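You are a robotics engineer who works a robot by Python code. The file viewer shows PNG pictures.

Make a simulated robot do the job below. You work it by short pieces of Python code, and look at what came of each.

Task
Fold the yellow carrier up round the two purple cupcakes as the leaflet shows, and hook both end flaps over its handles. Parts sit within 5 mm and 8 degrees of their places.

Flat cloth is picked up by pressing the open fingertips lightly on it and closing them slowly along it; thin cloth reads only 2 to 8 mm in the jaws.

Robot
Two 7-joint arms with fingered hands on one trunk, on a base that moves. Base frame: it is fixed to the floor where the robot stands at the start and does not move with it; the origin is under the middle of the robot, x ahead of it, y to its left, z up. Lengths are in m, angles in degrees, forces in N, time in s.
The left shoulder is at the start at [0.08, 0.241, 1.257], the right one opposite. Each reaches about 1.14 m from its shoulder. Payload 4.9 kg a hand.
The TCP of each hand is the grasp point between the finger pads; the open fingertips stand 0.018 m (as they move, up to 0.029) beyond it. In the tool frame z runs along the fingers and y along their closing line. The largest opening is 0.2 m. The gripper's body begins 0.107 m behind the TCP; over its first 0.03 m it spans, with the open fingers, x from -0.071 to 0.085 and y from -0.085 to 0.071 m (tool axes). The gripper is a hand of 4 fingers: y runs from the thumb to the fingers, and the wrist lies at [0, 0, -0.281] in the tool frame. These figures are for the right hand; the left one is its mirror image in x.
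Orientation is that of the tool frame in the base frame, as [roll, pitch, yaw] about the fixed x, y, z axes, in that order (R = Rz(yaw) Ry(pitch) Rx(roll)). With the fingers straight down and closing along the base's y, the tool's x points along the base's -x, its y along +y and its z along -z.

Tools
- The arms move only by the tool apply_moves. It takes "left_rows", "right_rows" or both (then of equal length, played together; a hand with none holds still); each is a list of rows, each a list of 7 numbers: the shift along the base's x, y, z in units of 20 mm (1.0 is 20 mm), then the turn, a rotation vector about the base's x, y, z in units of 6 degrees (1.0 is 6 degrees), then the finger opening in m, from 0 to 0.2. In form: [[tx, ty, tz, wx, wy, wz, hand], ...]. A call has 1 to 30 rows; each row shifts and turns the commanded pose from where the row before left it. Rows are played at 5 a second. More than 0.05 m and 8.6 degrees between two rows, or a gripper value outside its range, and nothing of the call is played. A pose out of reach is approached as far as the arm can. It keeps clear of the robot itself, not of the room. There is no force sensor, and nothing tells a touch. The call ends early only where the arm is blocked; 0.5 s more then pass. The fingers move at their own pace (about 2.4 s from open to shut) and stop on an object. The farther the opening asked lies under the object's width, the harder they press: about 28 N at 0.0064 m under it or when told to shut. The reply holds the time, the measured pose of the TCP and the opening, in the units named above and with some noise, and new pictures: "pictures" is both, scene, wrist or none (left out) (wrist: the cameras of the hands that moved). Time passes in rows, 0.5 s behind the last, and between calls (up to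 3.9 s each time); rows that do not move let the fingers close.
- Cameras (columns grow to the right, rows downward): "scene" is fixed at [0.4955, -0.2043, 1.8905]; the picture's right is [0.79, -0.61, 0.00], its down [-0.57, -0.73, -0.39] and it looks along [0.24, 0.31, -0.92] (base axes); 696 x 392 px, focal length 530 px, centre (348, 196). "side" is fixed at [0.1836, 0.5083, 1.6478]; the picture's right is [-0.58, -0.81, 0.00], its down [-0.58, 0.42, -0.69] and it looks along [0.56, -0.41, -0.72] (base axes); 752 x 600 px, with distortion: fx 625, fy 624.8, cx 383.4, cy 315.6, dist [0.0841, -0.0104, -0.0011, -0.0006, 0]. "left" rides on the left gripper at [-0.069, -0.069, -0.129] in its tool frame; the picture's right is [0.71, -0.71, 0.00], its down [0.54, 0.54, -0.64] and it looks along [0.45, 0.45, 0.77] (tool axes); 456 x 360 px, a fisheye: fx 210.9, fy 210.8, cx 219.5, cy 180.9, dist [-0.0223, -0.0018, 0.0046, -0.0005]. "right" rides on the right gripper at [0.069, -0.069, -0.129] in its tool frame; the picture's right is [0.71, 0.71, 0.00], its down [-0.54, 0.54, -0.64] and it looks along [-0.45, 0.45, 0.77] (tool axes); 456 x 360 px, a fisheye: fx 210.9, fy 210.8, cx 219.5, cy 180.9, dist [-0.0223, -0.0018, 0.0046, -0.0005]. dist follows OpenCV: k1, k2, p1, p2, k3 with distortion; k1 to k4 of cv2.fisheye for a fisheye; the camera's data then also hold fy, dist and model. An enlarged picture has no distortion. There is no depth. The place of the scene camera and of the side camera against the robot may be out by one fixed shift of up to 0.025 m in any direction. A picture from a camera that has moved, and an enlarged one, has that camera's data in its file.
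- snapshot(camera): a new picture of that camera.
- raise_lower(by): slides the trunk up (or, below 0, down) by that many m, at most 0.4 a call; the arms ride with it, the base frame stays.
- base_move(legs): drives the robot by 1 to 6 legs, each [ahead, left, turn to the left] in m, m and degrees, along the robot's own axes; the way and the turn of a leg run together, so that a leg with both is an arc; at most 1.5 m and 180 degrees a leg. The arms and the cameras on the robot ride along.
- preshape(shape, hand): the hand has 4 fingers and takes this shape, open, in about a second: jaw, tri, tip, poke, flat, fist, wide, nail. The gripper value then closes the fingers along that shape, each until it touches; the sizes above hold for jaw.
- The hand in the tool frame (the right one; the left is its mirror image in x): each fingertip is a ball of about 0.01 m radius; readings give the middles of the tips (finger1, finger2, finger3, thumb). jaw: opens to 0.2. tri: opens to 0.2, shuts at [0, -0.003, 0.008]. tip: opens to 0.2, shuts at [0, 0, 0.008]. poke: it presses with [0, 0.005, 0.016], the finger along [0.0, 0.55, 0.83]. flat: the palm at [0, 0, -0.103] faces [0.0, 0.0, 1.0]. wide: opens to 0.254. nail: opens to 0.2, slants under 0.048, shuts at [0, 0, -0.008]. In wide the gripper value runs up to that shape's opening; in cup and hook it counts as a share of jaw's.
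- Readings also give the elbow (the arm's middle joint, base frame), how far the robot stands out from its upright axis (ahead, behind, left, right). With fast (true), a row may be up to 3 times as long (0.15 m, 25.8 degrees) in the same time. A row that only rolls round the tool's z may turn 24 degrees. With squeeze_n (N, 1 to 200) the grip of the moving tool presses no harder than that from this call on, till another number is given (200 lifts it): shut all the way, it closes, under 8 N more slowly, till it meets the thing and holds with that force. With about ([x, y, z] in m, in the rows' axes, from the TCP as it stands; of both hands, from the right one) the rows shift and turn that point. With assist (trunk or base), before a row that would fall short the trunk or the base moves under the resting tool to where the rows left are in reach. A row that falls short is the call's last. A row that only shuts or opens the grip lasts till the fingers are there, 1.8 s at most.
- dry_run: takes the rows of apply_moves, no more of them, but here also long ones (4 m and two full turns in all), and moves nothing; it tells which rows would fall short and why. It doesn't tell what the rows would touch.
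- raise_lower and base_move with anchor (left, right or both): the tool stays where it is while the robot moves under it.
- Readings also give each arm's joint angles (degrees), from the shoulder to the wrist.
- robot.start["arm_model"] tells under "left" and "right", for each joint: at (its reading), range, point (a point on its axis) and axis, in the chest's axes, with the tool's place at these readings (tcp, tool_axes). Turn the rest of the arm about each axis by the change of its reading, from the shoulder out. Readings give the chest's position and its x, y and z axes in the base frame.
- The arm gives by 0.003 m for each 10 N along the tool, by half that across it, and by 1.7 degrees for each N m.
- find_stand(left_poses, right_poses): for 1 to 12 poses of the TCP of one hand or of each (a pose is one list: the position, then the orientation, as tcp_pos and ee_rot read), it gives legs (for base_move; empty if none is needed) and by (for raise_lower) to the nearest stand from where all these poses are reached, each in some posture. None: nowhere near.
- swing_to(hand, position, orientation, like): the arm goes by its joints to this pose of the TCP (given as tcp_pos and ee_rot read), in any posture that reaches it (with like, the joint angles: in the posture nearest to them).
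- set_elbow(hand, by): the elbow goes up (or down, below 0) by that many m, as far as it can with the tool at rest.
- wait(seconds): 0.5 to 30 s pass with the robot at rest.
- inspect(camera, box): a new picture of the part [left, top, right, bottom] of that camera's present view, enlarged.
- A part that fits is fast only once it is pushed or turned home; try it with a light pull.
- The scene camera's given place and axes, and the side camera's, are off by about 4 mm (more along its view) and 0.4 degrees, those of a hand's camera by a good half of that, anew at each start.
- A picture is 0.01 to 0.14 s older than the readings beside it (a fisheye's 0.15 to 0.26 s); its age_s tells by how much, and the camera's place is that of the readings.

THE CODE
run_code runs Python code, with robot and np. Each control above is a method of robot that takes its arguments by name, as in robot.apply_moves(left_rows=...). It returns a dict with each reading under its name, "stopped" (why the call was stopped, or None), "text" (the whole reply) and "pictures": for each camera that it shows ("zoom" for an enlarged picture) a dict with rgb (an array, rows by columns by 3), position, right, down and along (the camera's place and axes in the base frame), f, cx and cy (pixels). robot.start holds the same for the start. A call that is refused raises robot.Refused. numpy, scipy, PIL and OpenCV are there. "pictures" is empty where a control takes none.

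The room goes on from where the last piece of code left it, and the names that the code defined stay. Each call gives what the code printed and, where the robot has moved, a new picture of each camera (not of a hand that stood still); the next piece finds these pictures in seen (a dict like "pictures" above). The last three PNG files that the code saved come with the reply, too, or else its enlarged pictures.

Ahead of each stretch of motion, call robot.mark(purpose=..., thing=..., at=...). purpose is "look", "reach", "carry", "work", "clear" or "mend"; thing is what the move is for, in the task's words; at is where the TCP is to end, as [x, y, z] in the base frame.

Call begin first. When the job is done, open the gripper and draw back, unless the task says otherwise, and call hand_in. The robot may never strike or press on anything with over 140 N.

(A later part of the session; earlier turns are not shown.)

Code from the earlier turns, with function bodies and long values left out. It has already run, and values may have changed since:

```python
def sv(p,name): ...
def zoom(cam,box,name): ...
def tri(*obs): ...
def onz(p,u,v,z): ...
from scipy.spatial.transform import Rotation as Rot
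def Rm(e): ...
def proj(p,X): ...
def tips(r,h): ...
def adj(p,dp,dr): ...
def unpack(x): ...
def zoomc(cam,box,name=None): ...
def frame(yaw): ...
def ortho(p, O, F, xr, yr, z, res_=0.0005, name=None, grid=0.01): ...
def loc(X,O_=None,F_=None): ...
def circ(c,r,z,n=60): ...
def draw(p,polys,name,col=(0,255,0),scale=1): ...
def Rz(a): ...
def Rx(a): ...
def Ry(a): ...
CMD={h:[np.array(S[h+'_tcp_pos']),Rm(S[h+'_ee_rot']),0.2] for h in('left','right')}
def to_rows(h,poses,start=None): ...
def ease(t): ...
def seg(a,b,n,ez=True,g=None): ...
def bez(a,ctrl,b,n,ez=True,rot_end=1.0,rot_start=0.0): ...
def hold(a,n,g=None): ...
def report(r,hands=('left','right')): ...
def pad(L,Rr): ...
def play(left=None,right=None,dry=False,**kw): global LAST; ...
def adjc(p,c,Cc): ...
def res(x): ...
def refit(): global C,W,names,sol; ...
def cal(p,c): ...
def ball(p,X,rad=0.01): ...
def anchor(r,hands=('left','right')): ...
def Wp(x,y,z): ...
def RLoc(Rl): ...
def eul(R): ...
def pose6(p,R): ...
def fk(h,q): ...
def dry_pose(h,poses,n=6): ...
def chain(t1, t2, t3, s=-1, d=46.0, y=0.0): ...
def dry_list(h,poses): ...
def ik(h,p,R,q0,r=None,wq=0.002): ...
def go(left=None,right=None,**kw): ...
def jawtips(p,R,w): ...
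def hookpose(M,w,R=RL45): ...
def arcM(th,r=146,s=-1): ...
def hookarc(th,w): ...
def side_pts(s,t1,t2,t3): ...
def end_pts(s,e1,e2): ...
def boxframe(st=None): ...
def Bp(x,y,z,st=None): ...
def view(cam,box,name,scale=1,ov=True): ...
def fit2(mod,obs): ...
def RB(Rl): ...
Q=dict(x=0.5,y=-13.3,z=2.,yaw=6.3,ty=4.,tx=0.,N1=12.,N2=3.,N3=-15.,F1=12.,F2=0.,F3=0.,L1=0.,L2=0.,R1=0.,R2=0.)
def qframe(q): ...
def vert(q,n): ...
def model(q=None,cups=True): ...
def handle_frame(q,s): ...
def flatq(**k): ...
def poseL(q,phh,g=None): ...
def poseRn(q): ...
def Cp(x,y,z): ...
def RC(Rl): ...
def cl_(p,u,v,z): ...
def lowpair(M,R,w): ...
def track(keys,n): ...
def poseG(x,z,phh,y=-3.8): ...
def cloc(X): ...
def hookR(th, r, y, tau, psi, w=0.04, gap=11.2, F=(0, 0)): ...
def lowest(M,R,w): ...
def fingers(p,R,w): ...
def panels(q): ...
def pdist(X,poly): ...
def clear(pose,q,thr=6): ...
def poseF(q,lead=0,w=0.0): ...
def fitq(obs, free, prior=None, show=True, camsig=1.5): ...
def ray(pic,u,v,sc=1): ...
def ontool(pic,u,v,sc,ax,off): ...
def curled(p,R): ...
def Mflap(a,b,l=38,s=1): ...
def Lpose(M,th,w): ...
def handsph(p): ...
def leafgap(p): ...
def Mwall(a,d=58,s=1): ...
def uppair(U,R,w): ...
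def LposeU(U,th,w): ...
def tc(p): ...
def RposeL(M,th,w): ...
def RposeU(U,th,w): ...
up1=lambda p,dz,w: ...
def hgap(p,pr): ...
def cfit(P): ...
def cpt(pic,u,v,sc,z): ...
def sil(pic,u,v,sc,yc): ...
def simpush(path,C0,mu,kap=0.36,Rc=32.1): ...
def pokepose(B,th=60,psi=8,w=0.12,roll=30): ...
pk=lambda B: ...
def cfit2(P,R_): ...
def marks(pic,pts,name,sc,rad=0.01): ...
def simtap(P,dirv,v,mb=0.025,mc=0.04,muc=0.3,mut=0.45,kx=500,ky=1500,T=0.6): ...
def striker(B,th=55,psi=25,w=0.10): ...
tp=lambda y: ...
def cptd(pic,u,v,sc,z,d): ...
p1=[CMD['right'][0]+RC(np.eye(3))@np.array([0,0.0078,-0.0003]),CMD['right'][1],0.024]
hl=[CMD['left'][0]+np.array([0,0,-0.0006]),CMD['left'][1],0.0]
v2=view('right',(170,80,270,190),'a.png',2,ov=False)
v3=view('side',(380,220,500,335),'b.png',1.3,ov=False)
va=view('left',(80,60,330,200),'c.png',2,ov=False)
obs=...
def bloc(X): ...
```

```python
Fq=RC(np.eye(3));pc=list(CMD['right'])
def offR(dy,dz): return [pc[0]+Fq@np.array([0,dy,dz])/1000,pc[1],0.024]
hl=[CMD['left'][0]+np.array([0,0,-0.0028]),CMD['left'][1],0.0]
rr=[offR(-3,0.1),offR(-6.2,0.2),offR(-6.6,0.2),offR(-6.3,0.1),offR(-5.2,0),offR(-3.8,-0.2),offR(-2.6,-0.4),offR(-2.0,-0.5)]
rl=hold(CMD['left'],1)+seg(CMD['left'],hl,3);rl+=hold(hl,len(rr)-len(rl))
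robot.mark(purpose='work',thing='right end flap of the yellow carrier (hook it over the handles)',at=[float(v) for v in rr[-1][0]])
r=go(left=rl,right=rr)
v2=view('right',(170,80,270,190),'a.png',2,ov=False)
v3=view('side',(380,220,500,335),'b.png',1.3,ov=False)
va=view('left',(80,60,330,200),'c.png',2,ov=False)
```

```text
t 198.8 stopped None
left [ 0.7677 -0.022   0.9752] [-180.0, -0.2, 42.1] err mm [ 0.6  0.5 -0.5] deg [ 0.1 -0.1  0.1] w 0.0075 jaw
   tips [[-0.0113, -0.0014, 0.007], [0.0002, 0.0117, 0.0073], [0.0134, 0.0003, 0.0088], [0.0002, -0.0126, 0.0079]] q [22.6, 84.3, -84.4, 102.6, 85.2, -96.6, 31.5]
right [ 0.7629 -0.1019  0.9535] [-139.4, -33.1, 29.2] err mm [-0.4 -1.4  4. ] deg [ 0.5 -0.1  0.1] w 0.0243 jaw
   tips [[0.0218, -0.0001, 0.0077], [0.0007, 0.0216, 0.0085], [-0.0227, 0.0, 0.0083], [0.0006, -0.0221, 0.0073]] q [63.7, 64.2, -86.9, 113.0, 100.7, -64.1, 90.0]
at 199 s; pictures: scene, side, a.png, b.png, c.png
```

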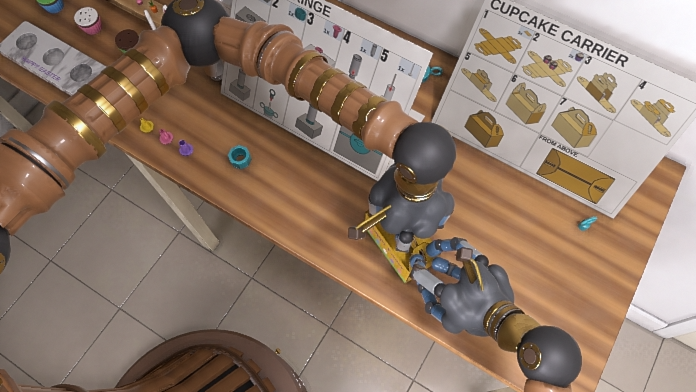

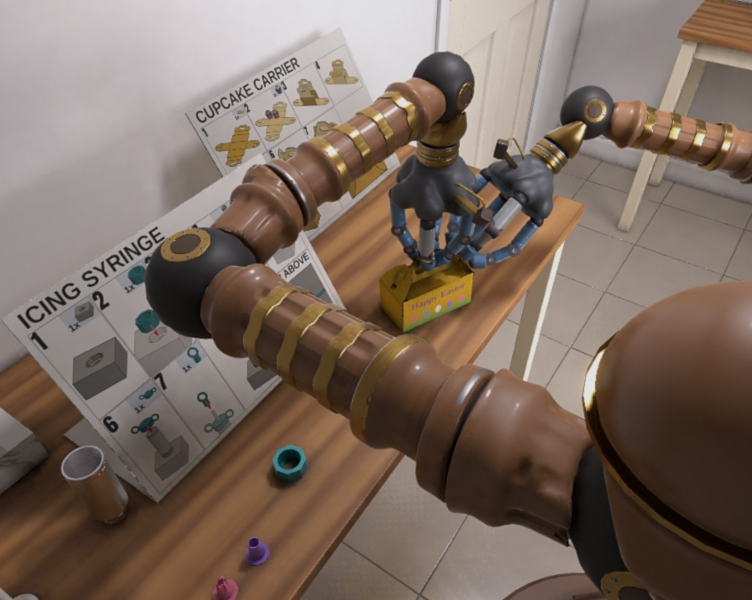

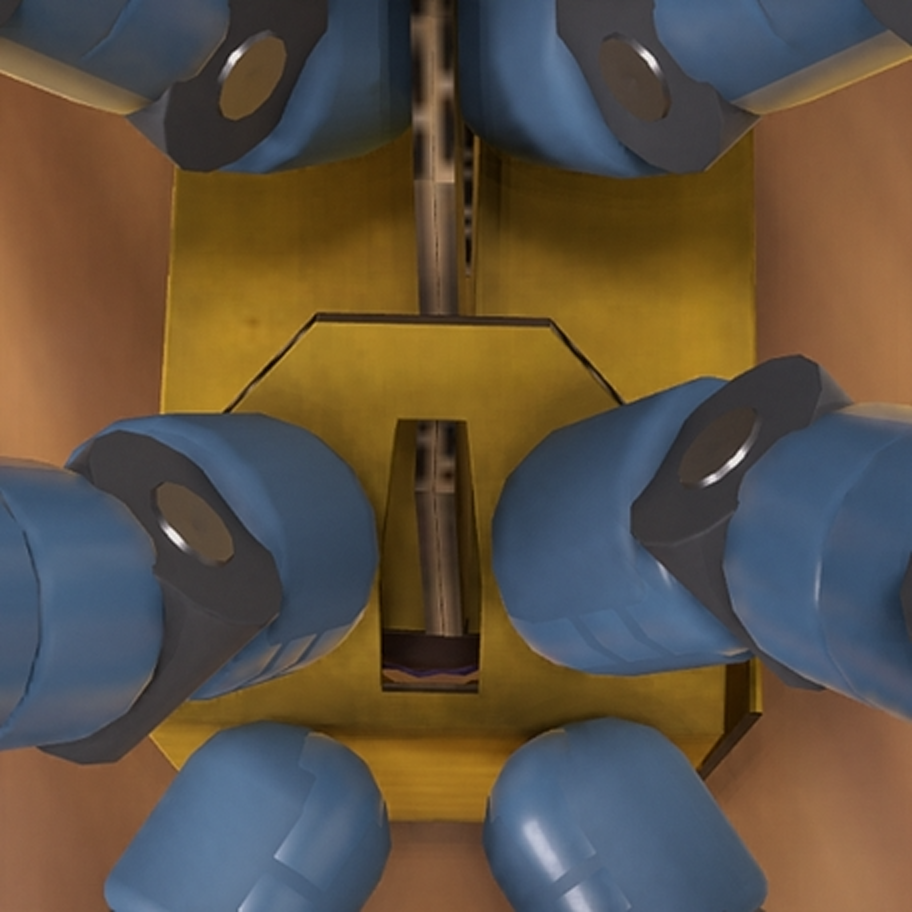

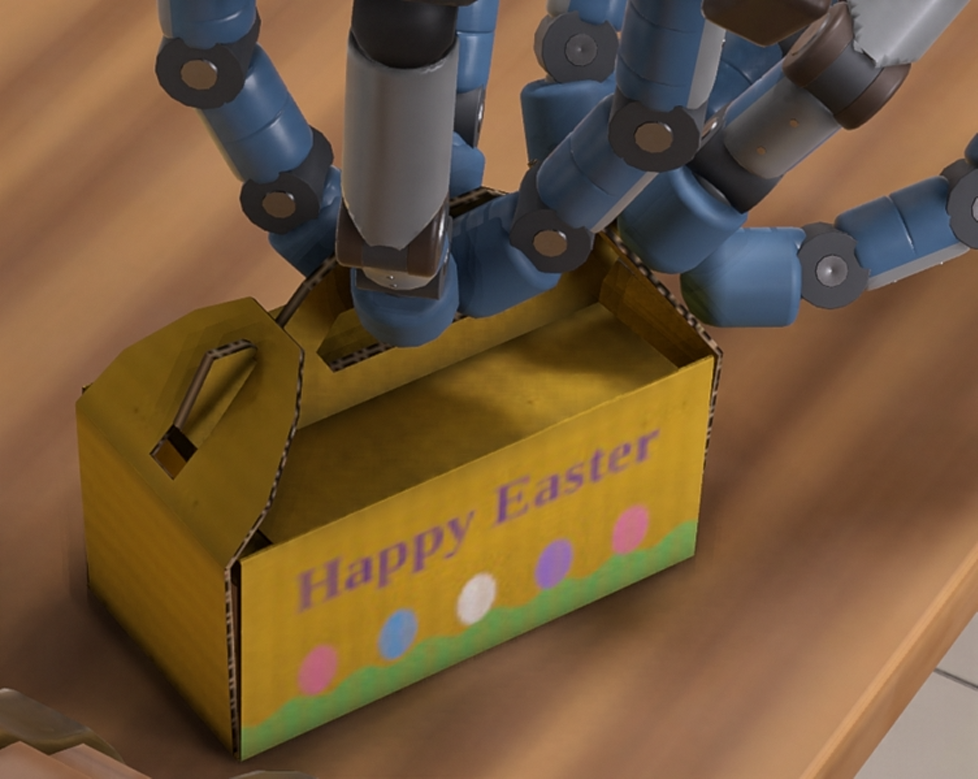

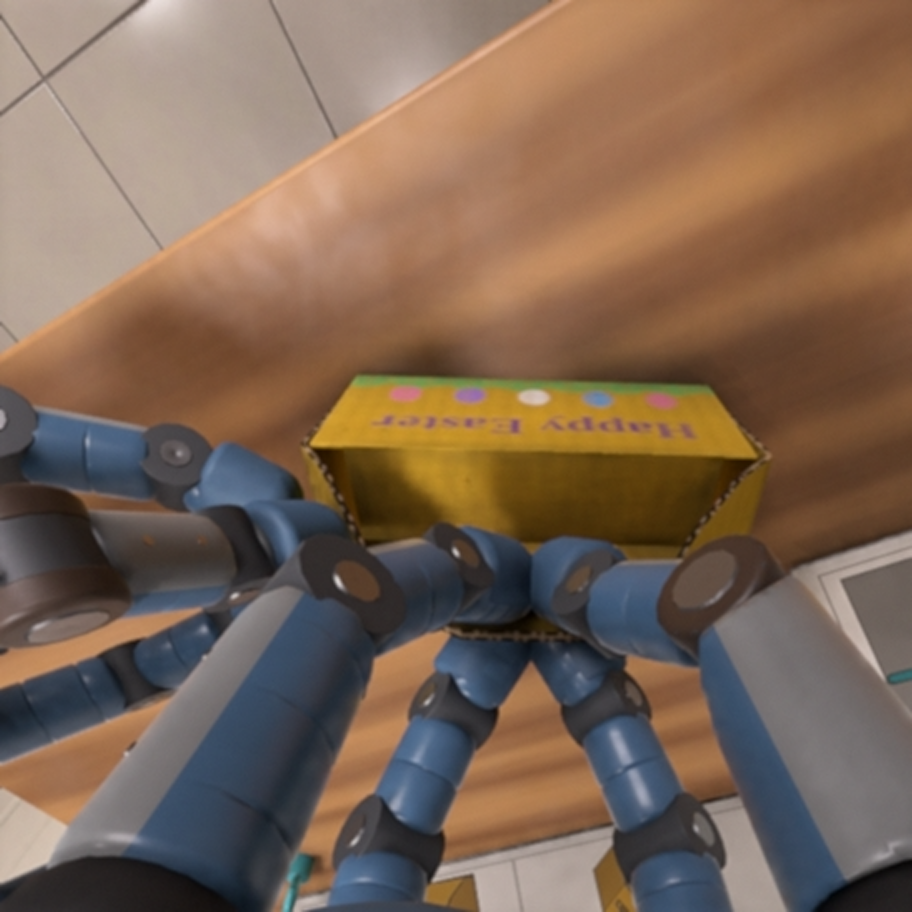

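```python
Fq=RC(np.eye(3));ey=Fq[:,1]
def holder(dx,dy,dz,ry,base=None):
    b=base or CMD['left'];tip=b[0]+0.008*b[1][:,2];Rn=Rot.from_rotvec(np.radians(ry)*ey).as_matrix()@b[1]
    return [tip+Fq@np.array([dx,dy,dz])/1000-0.008*Rn[:,2],Rn,0.0]
HLj=list(CMD['left'])
hl=holder(-1.4,0,1.5,3.0)
p1=offR(-4.2,-0.3)
print(hgap(hl,p1))
robot.mark(purpose='work',thing='handles of the yellow carrier (square the box for the right end flap)',at=[float(v) for v in hl[0]])
r=go(left=seg(CMD['left'],hl,5),right=seg(CMD['right'],p1,3)+hold(p1,2))
v2=view('right',(170,80,270,190),'a.png',2,ov=False)
v3=view('side',(380,220,500,335),'b.png',1.3,ov=False)
va=view('left',(80,60,330,200),'c.png',2,ov=False)
```

```text
23.108955050049435
t 200.3 stopped None
left [ 0.7669 -0.0216  0.9745] [-178.0, 1.9, 42.1] err mm [ 0.7  0.8 -2.7] deg [-0.  -0.2  0.1] w 0.0078 jaw
   tips [[-0.0113, -0.0014, 0.007], [0.0002, 0.0117, 0.0073], [0.0134, 0.0003, 0.0088], [0.0002, -0.0126, 0.0079]] q [22.0, 84.0, -83.9, 100.4, 87.5, -97.7, 30.1]
right [ 0.7622 -0.1043  0.9525] [-139.5, -33.1, 29.2] err mm [-1.  -1.6  2.8] deg [ 0.4 -0.1  0.1] w 0.0237 jaw
   tips [[0.0218, -0.0001, 0.0077], [0.0007, 0.0216, 0.0085], [-0.0227, 0.0, 0.0083], [0.0006, -0.0221, 0.0073]] q [63.8, 64.2, -86.8, 113.2, 100.6, -64.2, 90.2]
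at 200 s; pictures: scene, side, a.png, b.png, c.png
```

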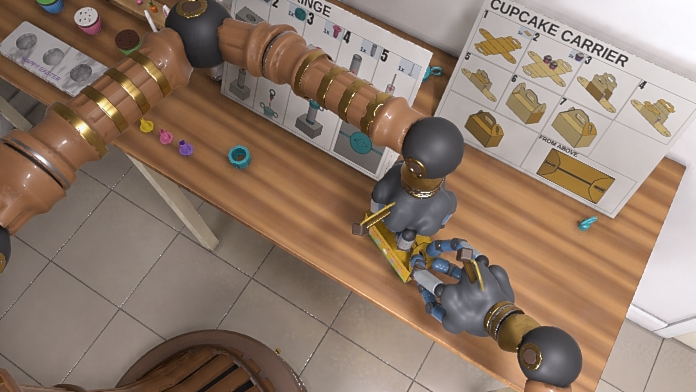

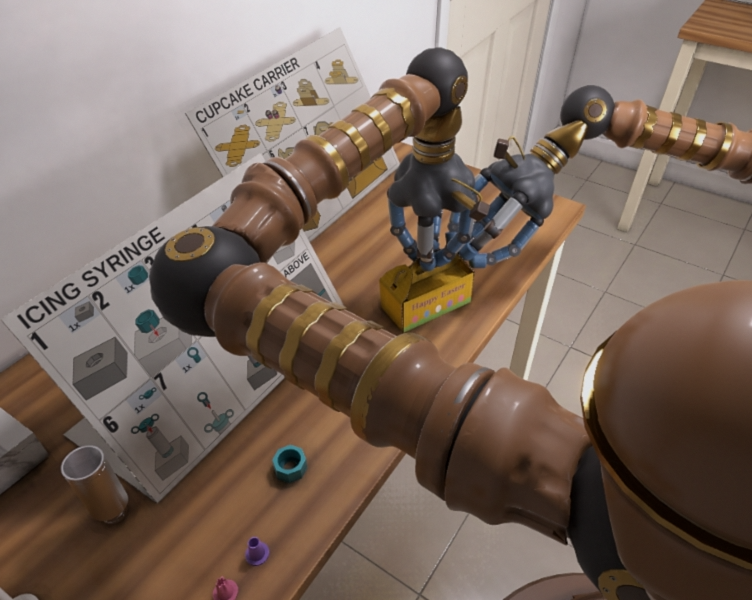

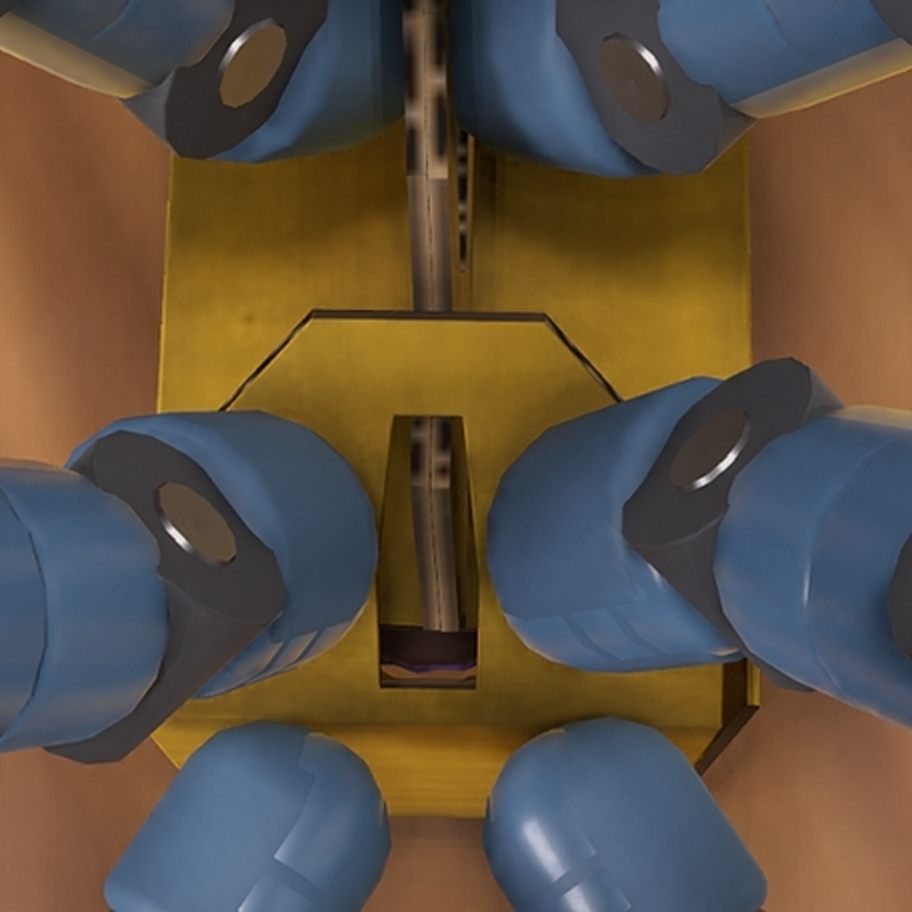

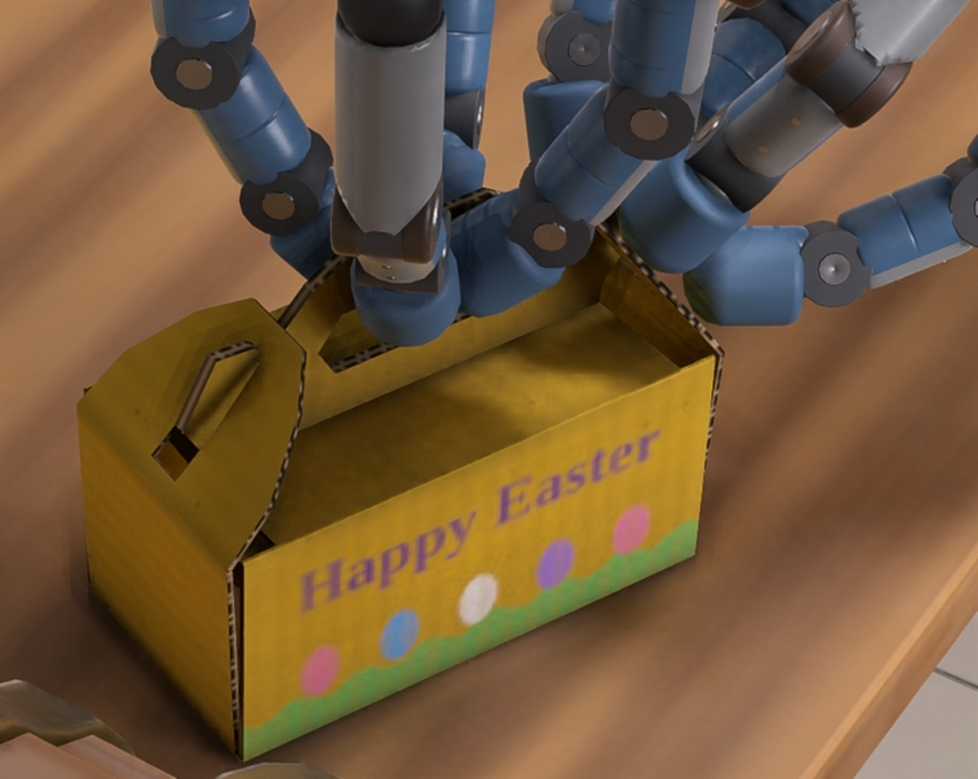

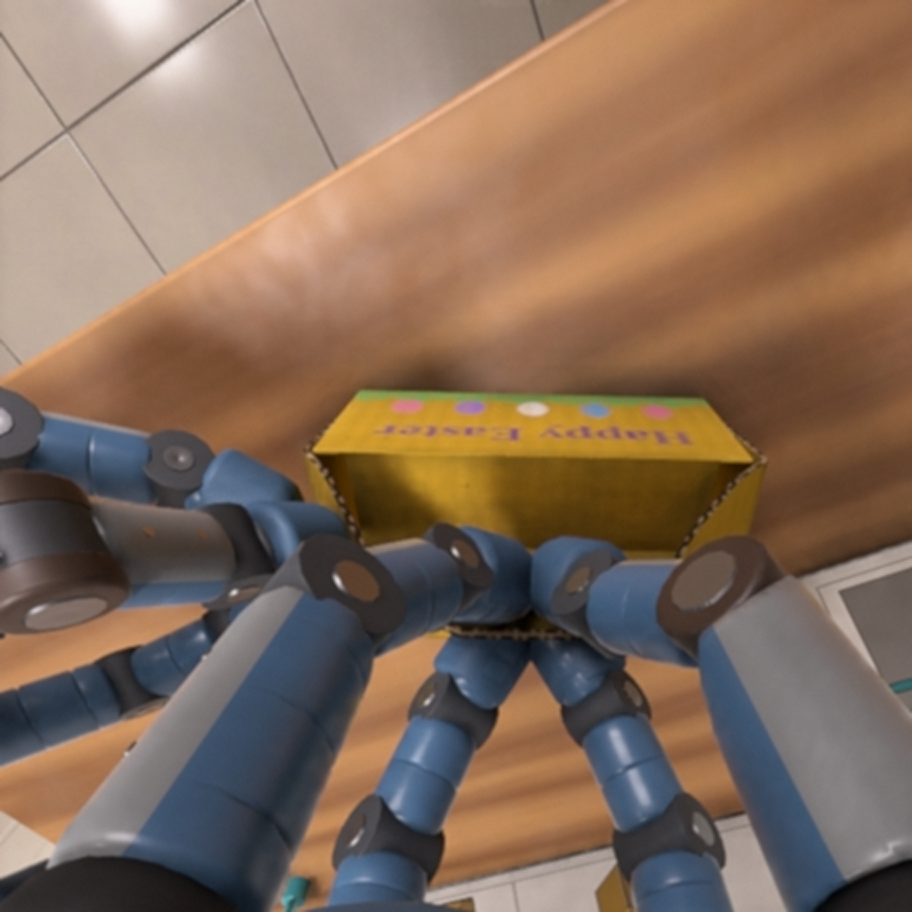

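```python
hl=holder(0.3,0,-3.9,0)
p1=offR(-1.3,-0.9)
rl=seg(CMD['left'],hl,4)+hold(hl,3)
rr=hold(CMD['right'],2)+seg(CMD['right'],p1,5)
robot.mark(purpose='work',thing='right end flap of the yellow carrier (hook it over the handles)',at=[float(v) for v in p1[0]])
r=go(left=rl,right=rr)
v2=view('right',(170,80,270,190),'a.png',2,ov=False)
v3=view('side',(380,220,500,335),'b.png',1.3,ov=False)
va=view('left',(80,60,330,200),'c.png',2,ov=False)
```

```text
t 202.2 stopped None
left [ 0.7673 -0.0225  0.9741] [-178.0, 1.7, 42.2] err mm [ 0.8 -0.   0.8] deg [ 0.1 -0.4  0.2] w 0.0081 jaw
   tips [[-0.0113, -0.0014, 0.007], [0.0006, 0.0118, 0.0074], [0.0134, 0.0003, 0.0088], [-0.0002, -0.0122, 0.0071]] q [21.9, 83.9, -84.0, 100.3, 87.3, -97.8, 30.1]
right [ 0.7616 -0.1017  0.9524] [-139.3, -33.0, 29.1] err mm [-1.8 -1.9  3.3] deg [0.5 0.1 0.1] w 0.0238 jaw
   tips [[0.021, -0.0001, 0.0083], [0.0007, 0.0216, 0.0085], [-0.0227, 0.0, 0.0083], [0.0005, -0.0208, 0.0084]] q [63.7, 64.0, -86.9, 113.0, 100.6, -64.2, 90.0]
at 202 s; pictures: scene, side, a.png, b.png, c.png
```

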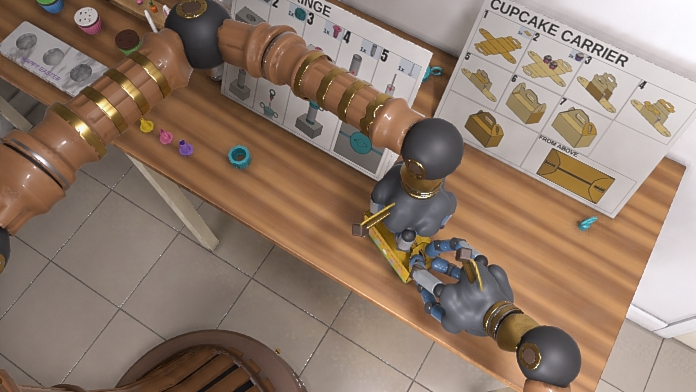

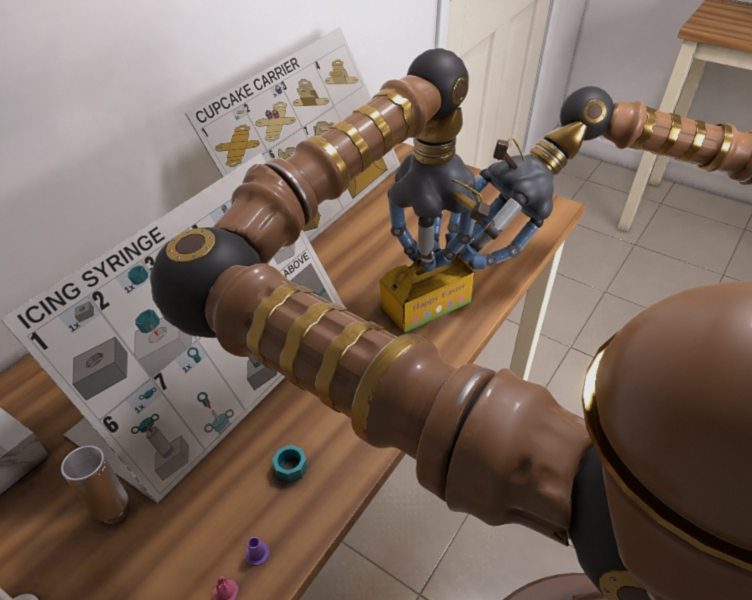

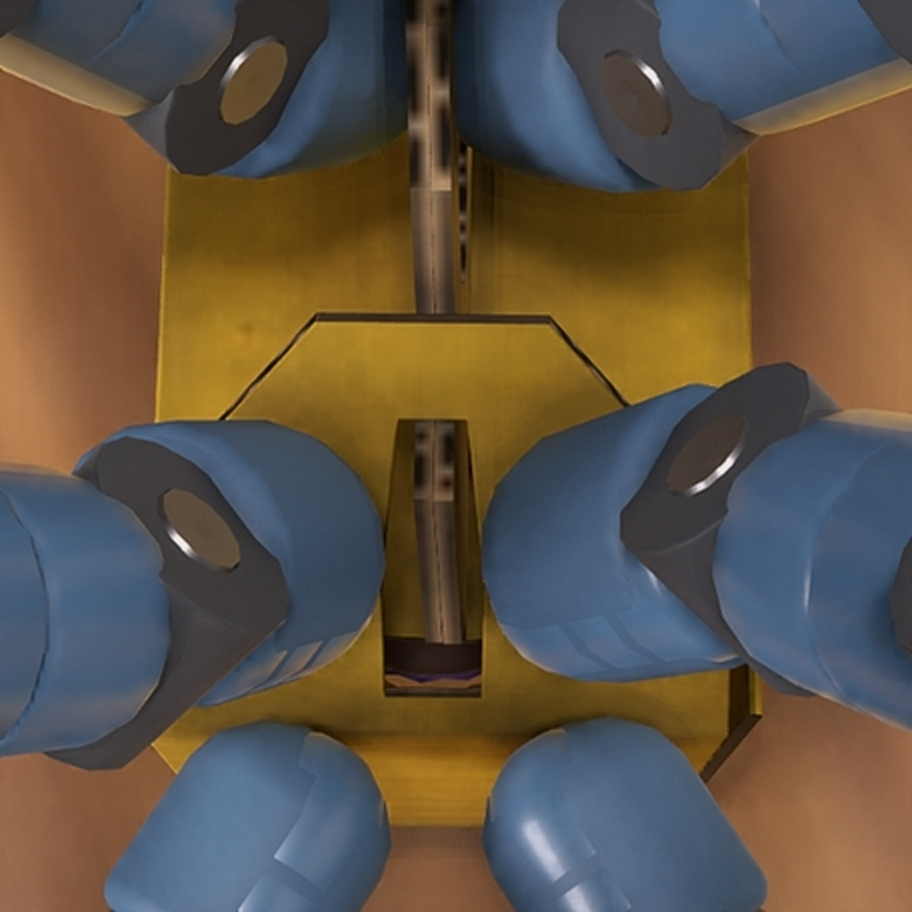

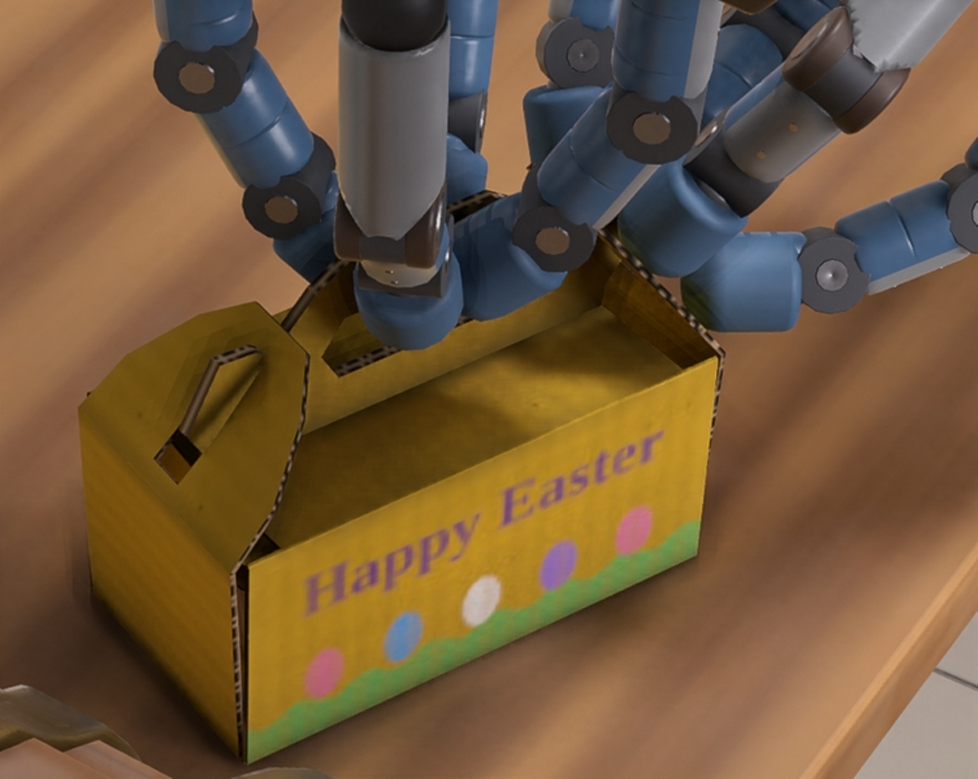

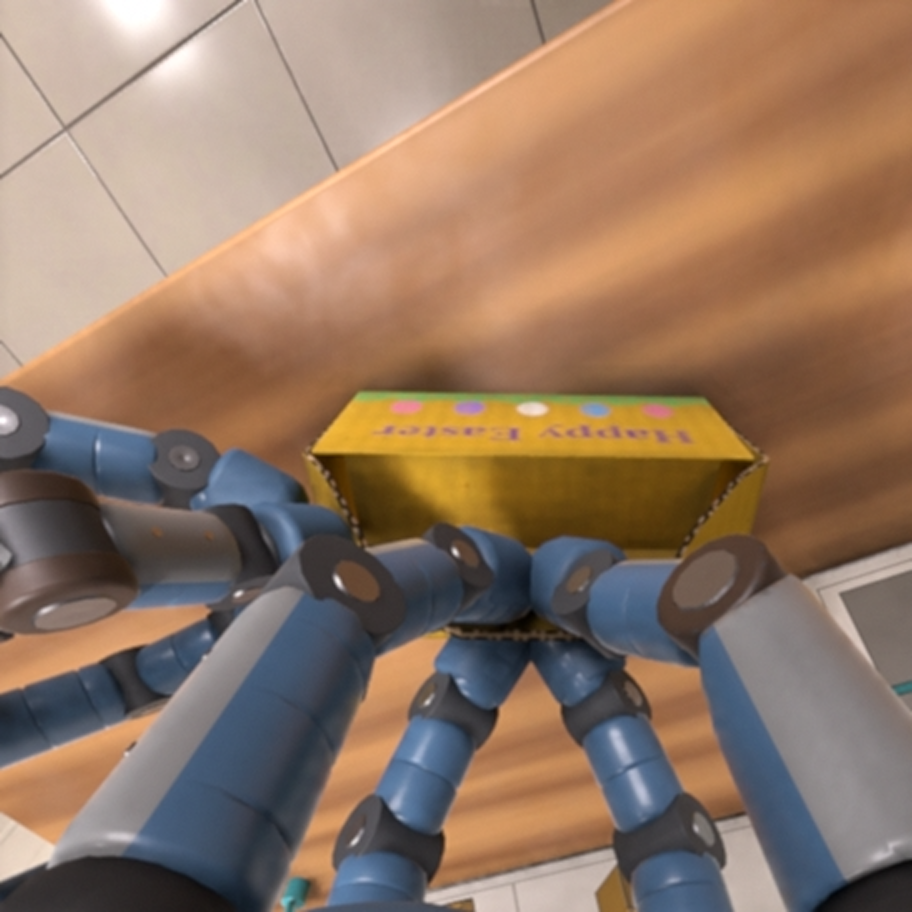

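```python
v5=view('right',(160,85,290,185),'a.png',2,ov=False)
v6=view('side',(380,255,430,335),'b.png',1.3,ov=False)
v7=view('side',(440,240,490,310),'c.png',1.3,ov=False)
obs=[(va,2,{'NA-':(360,392),'NA+':(705,398),'NB-':(314,454),'NB+':(754,462)}),
(v3,1.3,{'NA-':(696,556),'NB-':(716,357),'NB+':(249,565),'NA+':(247,763),'RB-':(723,355),'NC-':(603,305),'Nb-':(682,370)}),
(v2,2,{'FB-':(757,714),'RT-':(317,315),'RT+':(550,318),'RO-':(399,419),'RO+':(466,420),'Ro-':(385,695),'Ro+':(481,696),'NE-':(423,500),'FE-':(443,500),'Ne-':(434,642),'Fe-':(452,643),'Ns-':(422,190),'Fs-':(442,190)})]
sh=fitq(obs,['x','y','z','yaw','tx','ty','N1','N2','N3','F1','F2','F3','R1','R2'],prior={'z':(0.0,0.5),'ty':(0,0.5),'tx':(0,0.5)})
for n in ['RB-','RB+','RT-','RT+','RO-','RO+','NC-','FC-','NE-','FE-','Nr-','Nn-','NB-','FB-']: print(n,bloc(vert(Q,n)).round(1))
```

```text
{'x': -31.3, 'y': 1.2, 'z': -0.1, 'yaw': -12.2, 'ty': 0.3, 'tx': 0.0, 'N1': 92.5, 'N2': 93.9, 'N3': 100.0, 'F1': 88.1, 'F2': 98.2, 'F3': 92.8, 'L1': 87.7, 'L2': 44.2, 'R1': 88.2, 'R2': 37.6}
  shift [-0.3  0.9  0.4] res {'NA-': [0.3, 0.2], 'NA+': [-0.1, 0.3], 'NB-': [-0.4, -0.2], 'NB+': [0.3, -0.3]}
  shift [0.4 0.1 0.6] res {'NA-': [0.1, -0.4], 'NB-': [-0.1, -0.2], 'NB+': [-0.5, -0.0], 'NA+': [0.1, 0.2], 'RB-': [1.0, 0.2], 'NC-': [-1.2, -0.0], 'Nb-': [0.4, 0.1]}
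  shift [-0.  -1.1 -0.4] res {'FB-': [-0.1, 0.3], 'RT-': [0.1, 0.4], 'RT+': [-0.1, 0.4], 'RO-': [0.2, -0.4], 'RO+': [-0.1, -0.4], 'Ro-': [-0.2, -0.2], 'Ro+': [-0.2, -0.2], 'NE-': [0.2, 0.4], 'FE-': [0.1, 0.4], 'Ne-': [0.2, 0.1], 'Fe-': [0.1, 0.0], 'Ns-': [-0.2, -0.2], 'Fs-': [-0.1, -0.2]}
RB- [-34.5 -72.6  65.7]
RB+ [ 34.5 -72.6  65.7]
RT- [-11.  -42.8 107.1]
RT+ [ 11.  -42.8 107.1]
RO- [ -3.2 -48.6  98.9]
RO+ [  3.2 -48.6  98.9]
NC- [  1.6 -60.   61.8]
FC- [  3.4 -60.   61.9]
NE- [ -0.7 -58.   99.2]
FE- [  1.2 -58.   99.3]
Nr- [ -0.7 -47.5  98.7]
Nn- [ -0.3 -44.5  93.2]
NB- [-33.1 -70.   65.6]
FB- [ 38.2 -70.   65.7]
at 202 s; pictures: a.png, b.png, c.png
```

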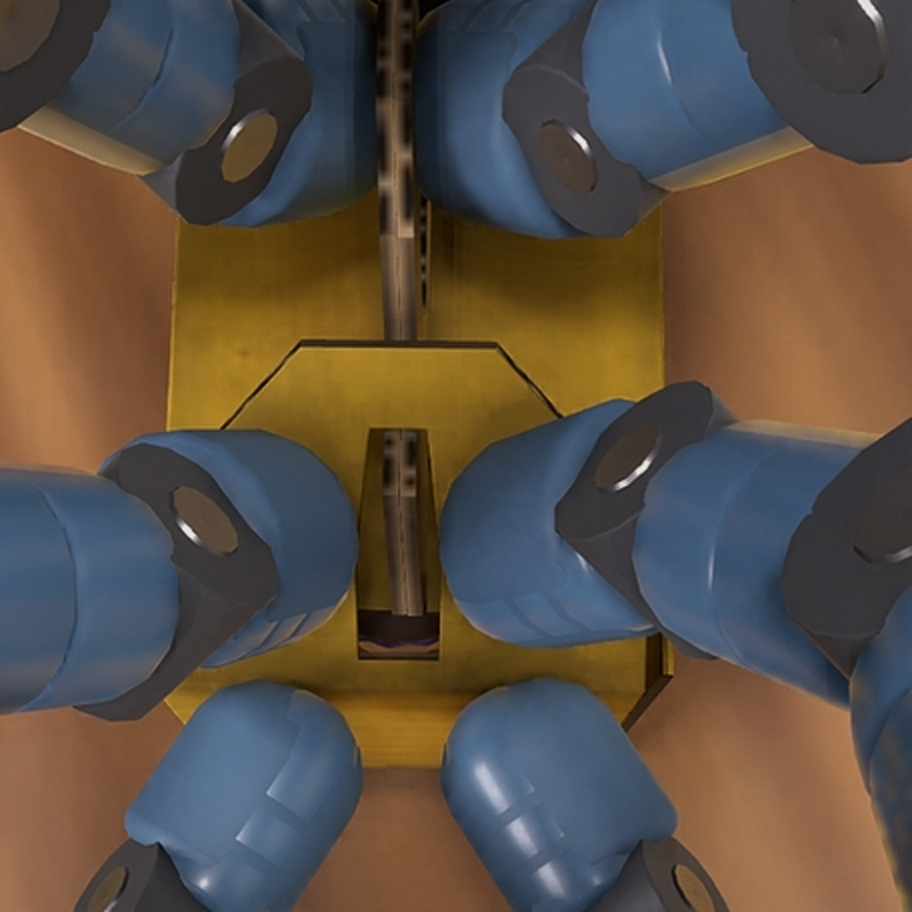

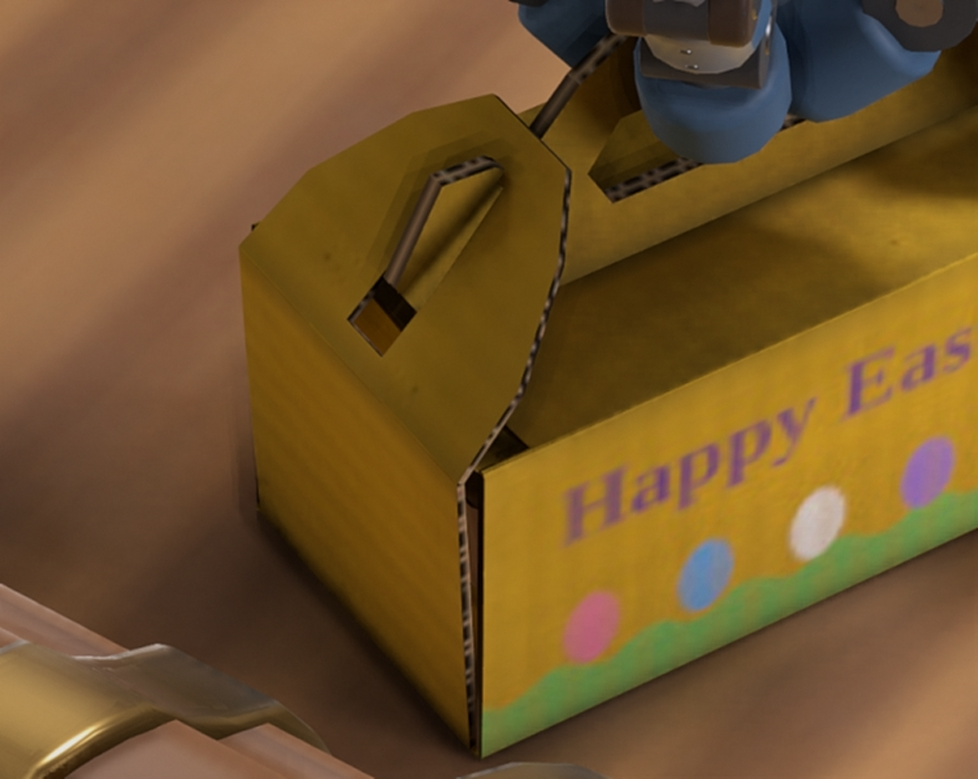

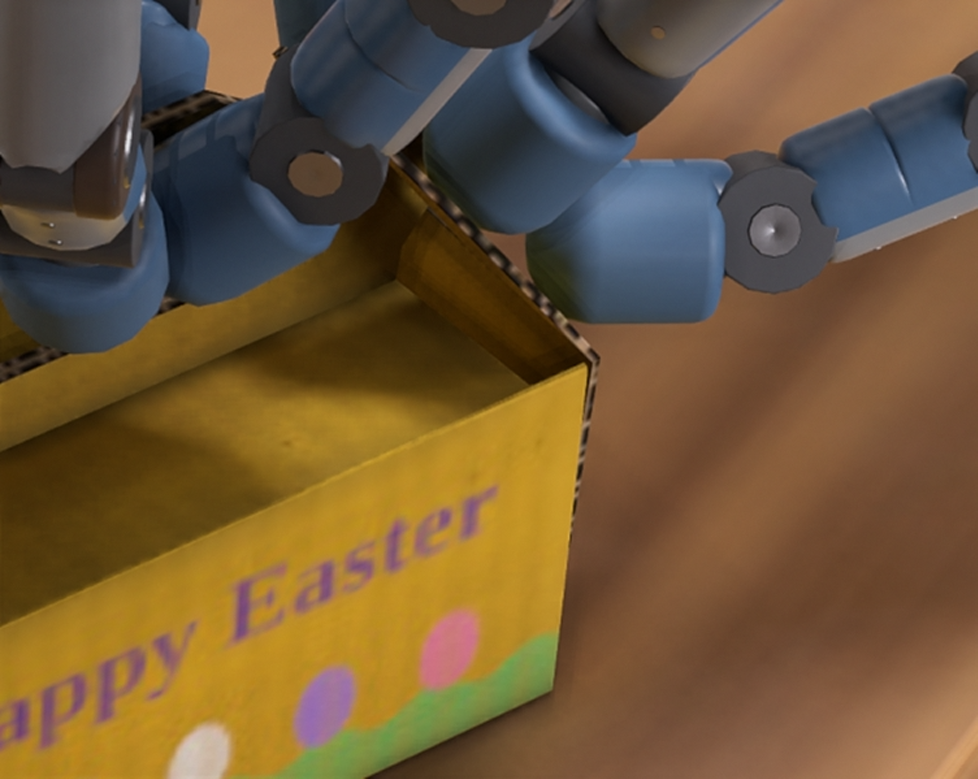

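```python
hl=holder(0.7,0,0.3,0)
p1=offR(-7.6,-0.3)
r=go(left=seg(CMD['left'],hl,4),right=seg(CMD['right'],p1,4))
v2=view('right',(170,80,270,190),'a.png',2,ov=False)
v3=view('side',(380,220,500,335),'b.png',1.3,ov=False)
va=view('left',(80,60,330,200),'c.png',2,ov=False)
```

```text
t 203.5 stopped None
left [ 0.768  -0.024   0.9745] [-178.0, 2.0, 42.1] err mm [ 0.8 -1.5  0.9] deg [-0.1 -0.2  0.1] w 0.0081 jaw
   tips [[-0.0113, -0.0014, 0.007], [0.0004, 0.0122, 0.0076], [0.0116, -0.0001, 0.0079], [-0.0002, -0.0122, 0.0071]] q [21.8, 83.8, -83.9, 100.1, 87.4, -97.8, 30.0]
right [ 0.7625 -0.1047  0.9503] [-139.6, -32.9, 29.4] err mm [-0.4  1.4  0.6] deg [0.3 0.  0.2] w 0.0237 jaw
   tips [[0.0231, -0.0002, 0.0092], [0.0007, 0.0216, 0.0085], [-0.0227, 0.0, 0.0083], [-0.0007, -0.023, 0.009]] q [64.1, 64.0, -86.9, 113.0, 100.6, -64.5, 89.7]
at 203 s; pictures: scene, right, side, a.png, b.png, c.png
```

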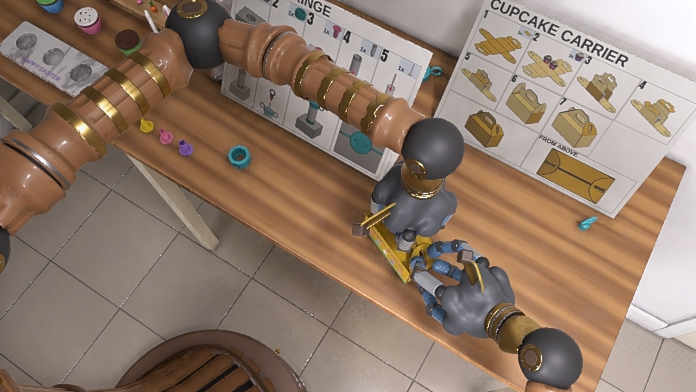

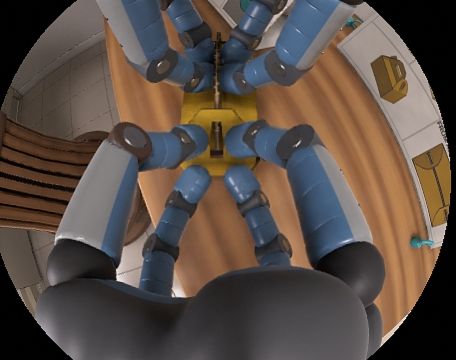

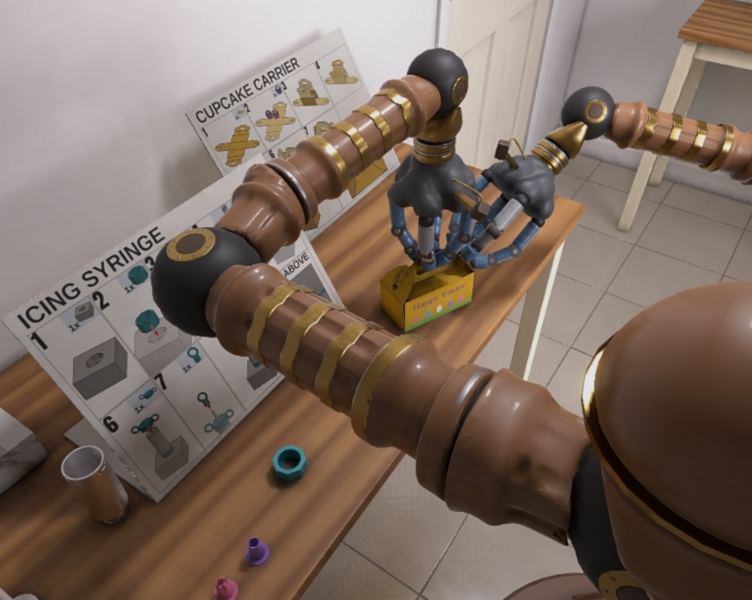

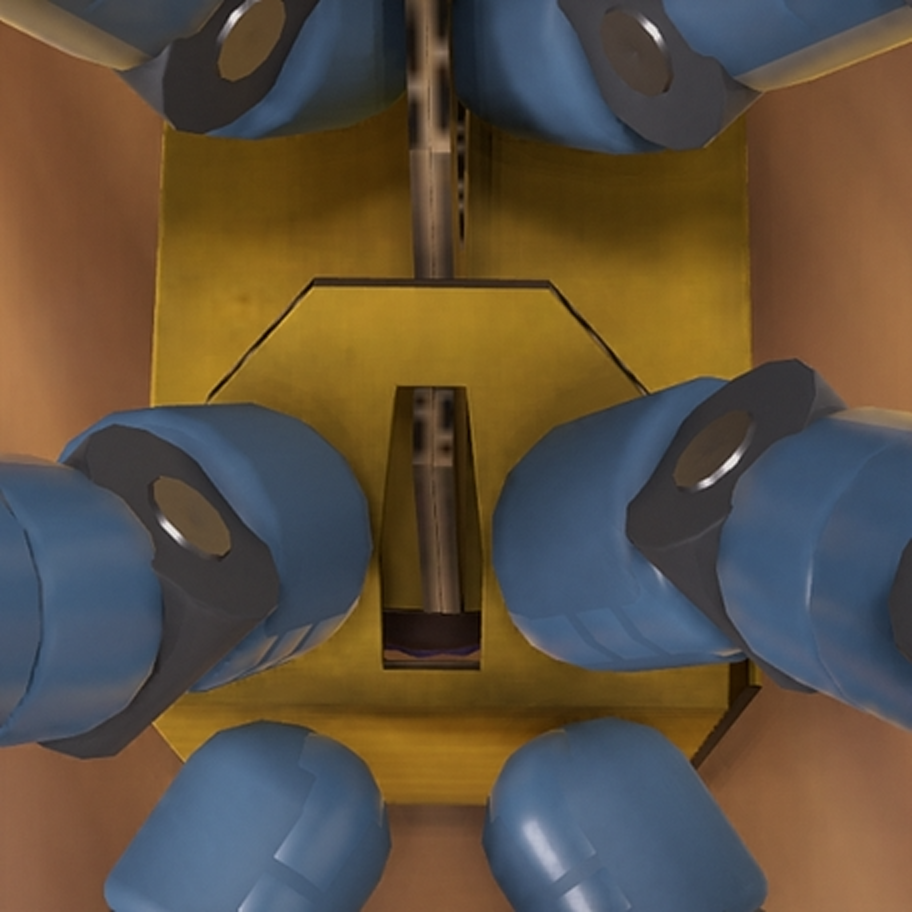

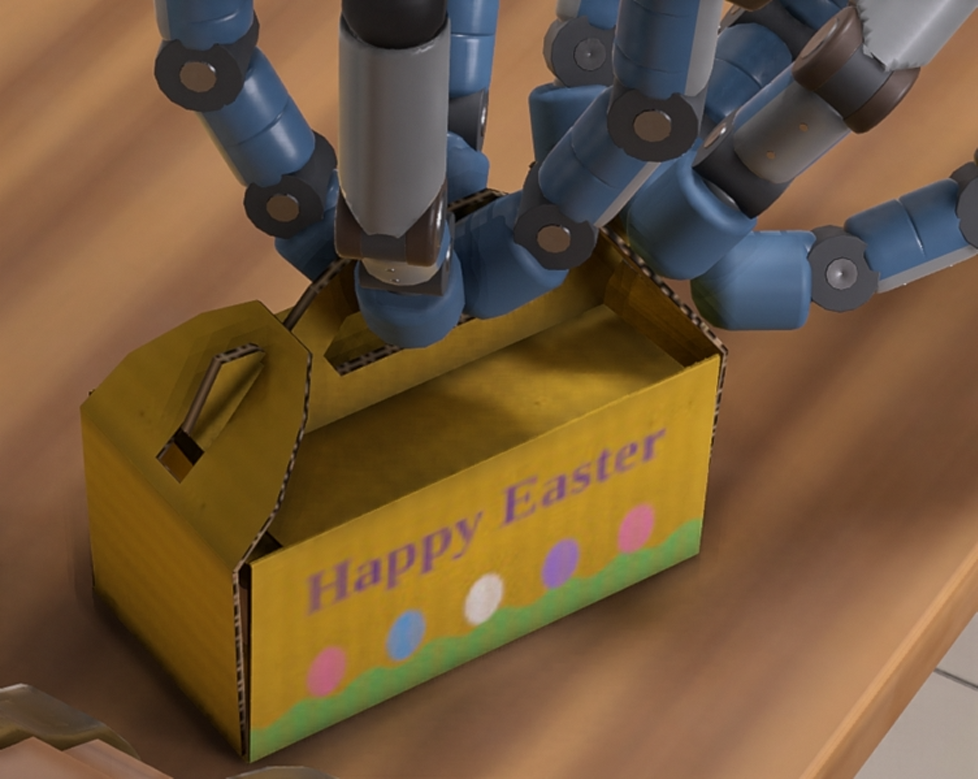

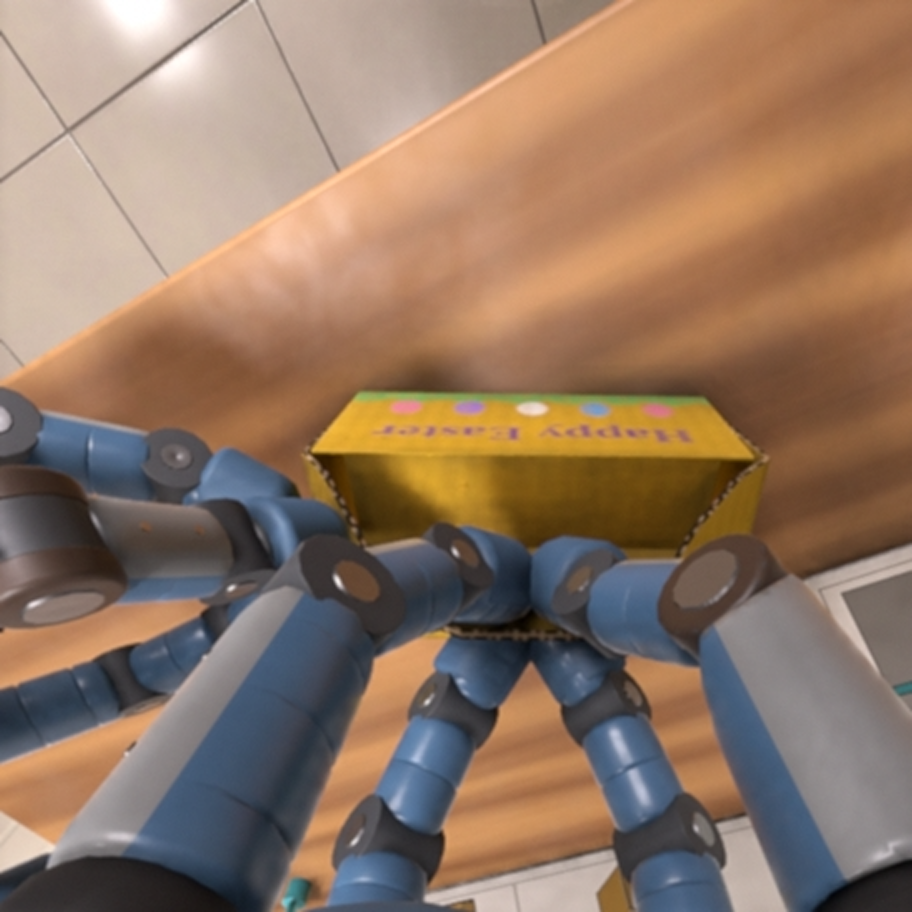

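```python
hl=holder(-0.6,0,2.9,0)
robot.mark(purpose='mend',thing='handles of the yellow carrier (lighten the pinch so the end wall can pass)',at=[float(v) for v in hl[0]])
r=go(left=seg(CMD['left'],hl,4),squeeze_n=3)
v2=view('right',(170,80,270,190),'a.png',2,ov=False)
v3=view('side',(380,220,500,335),'b.png',1.3,ov=False)
va=view('left',(80,60,330,200),'c.png',2,ov=False)
```

```text
t 204.8 stopped None
left [ 0.7666 -0.0231  0.975 ] [-178.0, 2.0, 42.1] err mm [ 0.  -0.6 -1.5] deg [-0.1 -0.2  0.1] w 0.0071 jaw
   tips [[-0.0133, -0.0019, 0.0066], [0.0014, 0.0128, 0.008], [0.0123, 0.0012, 0.0092], [-0.0002, -0.013, 0.0083]] q [21.8, 83.8, -83.8, 100.3, 87.5, -97.8, 30.2]
at 205 s; pictures: scene, side, a.png, b.png, c.png
```

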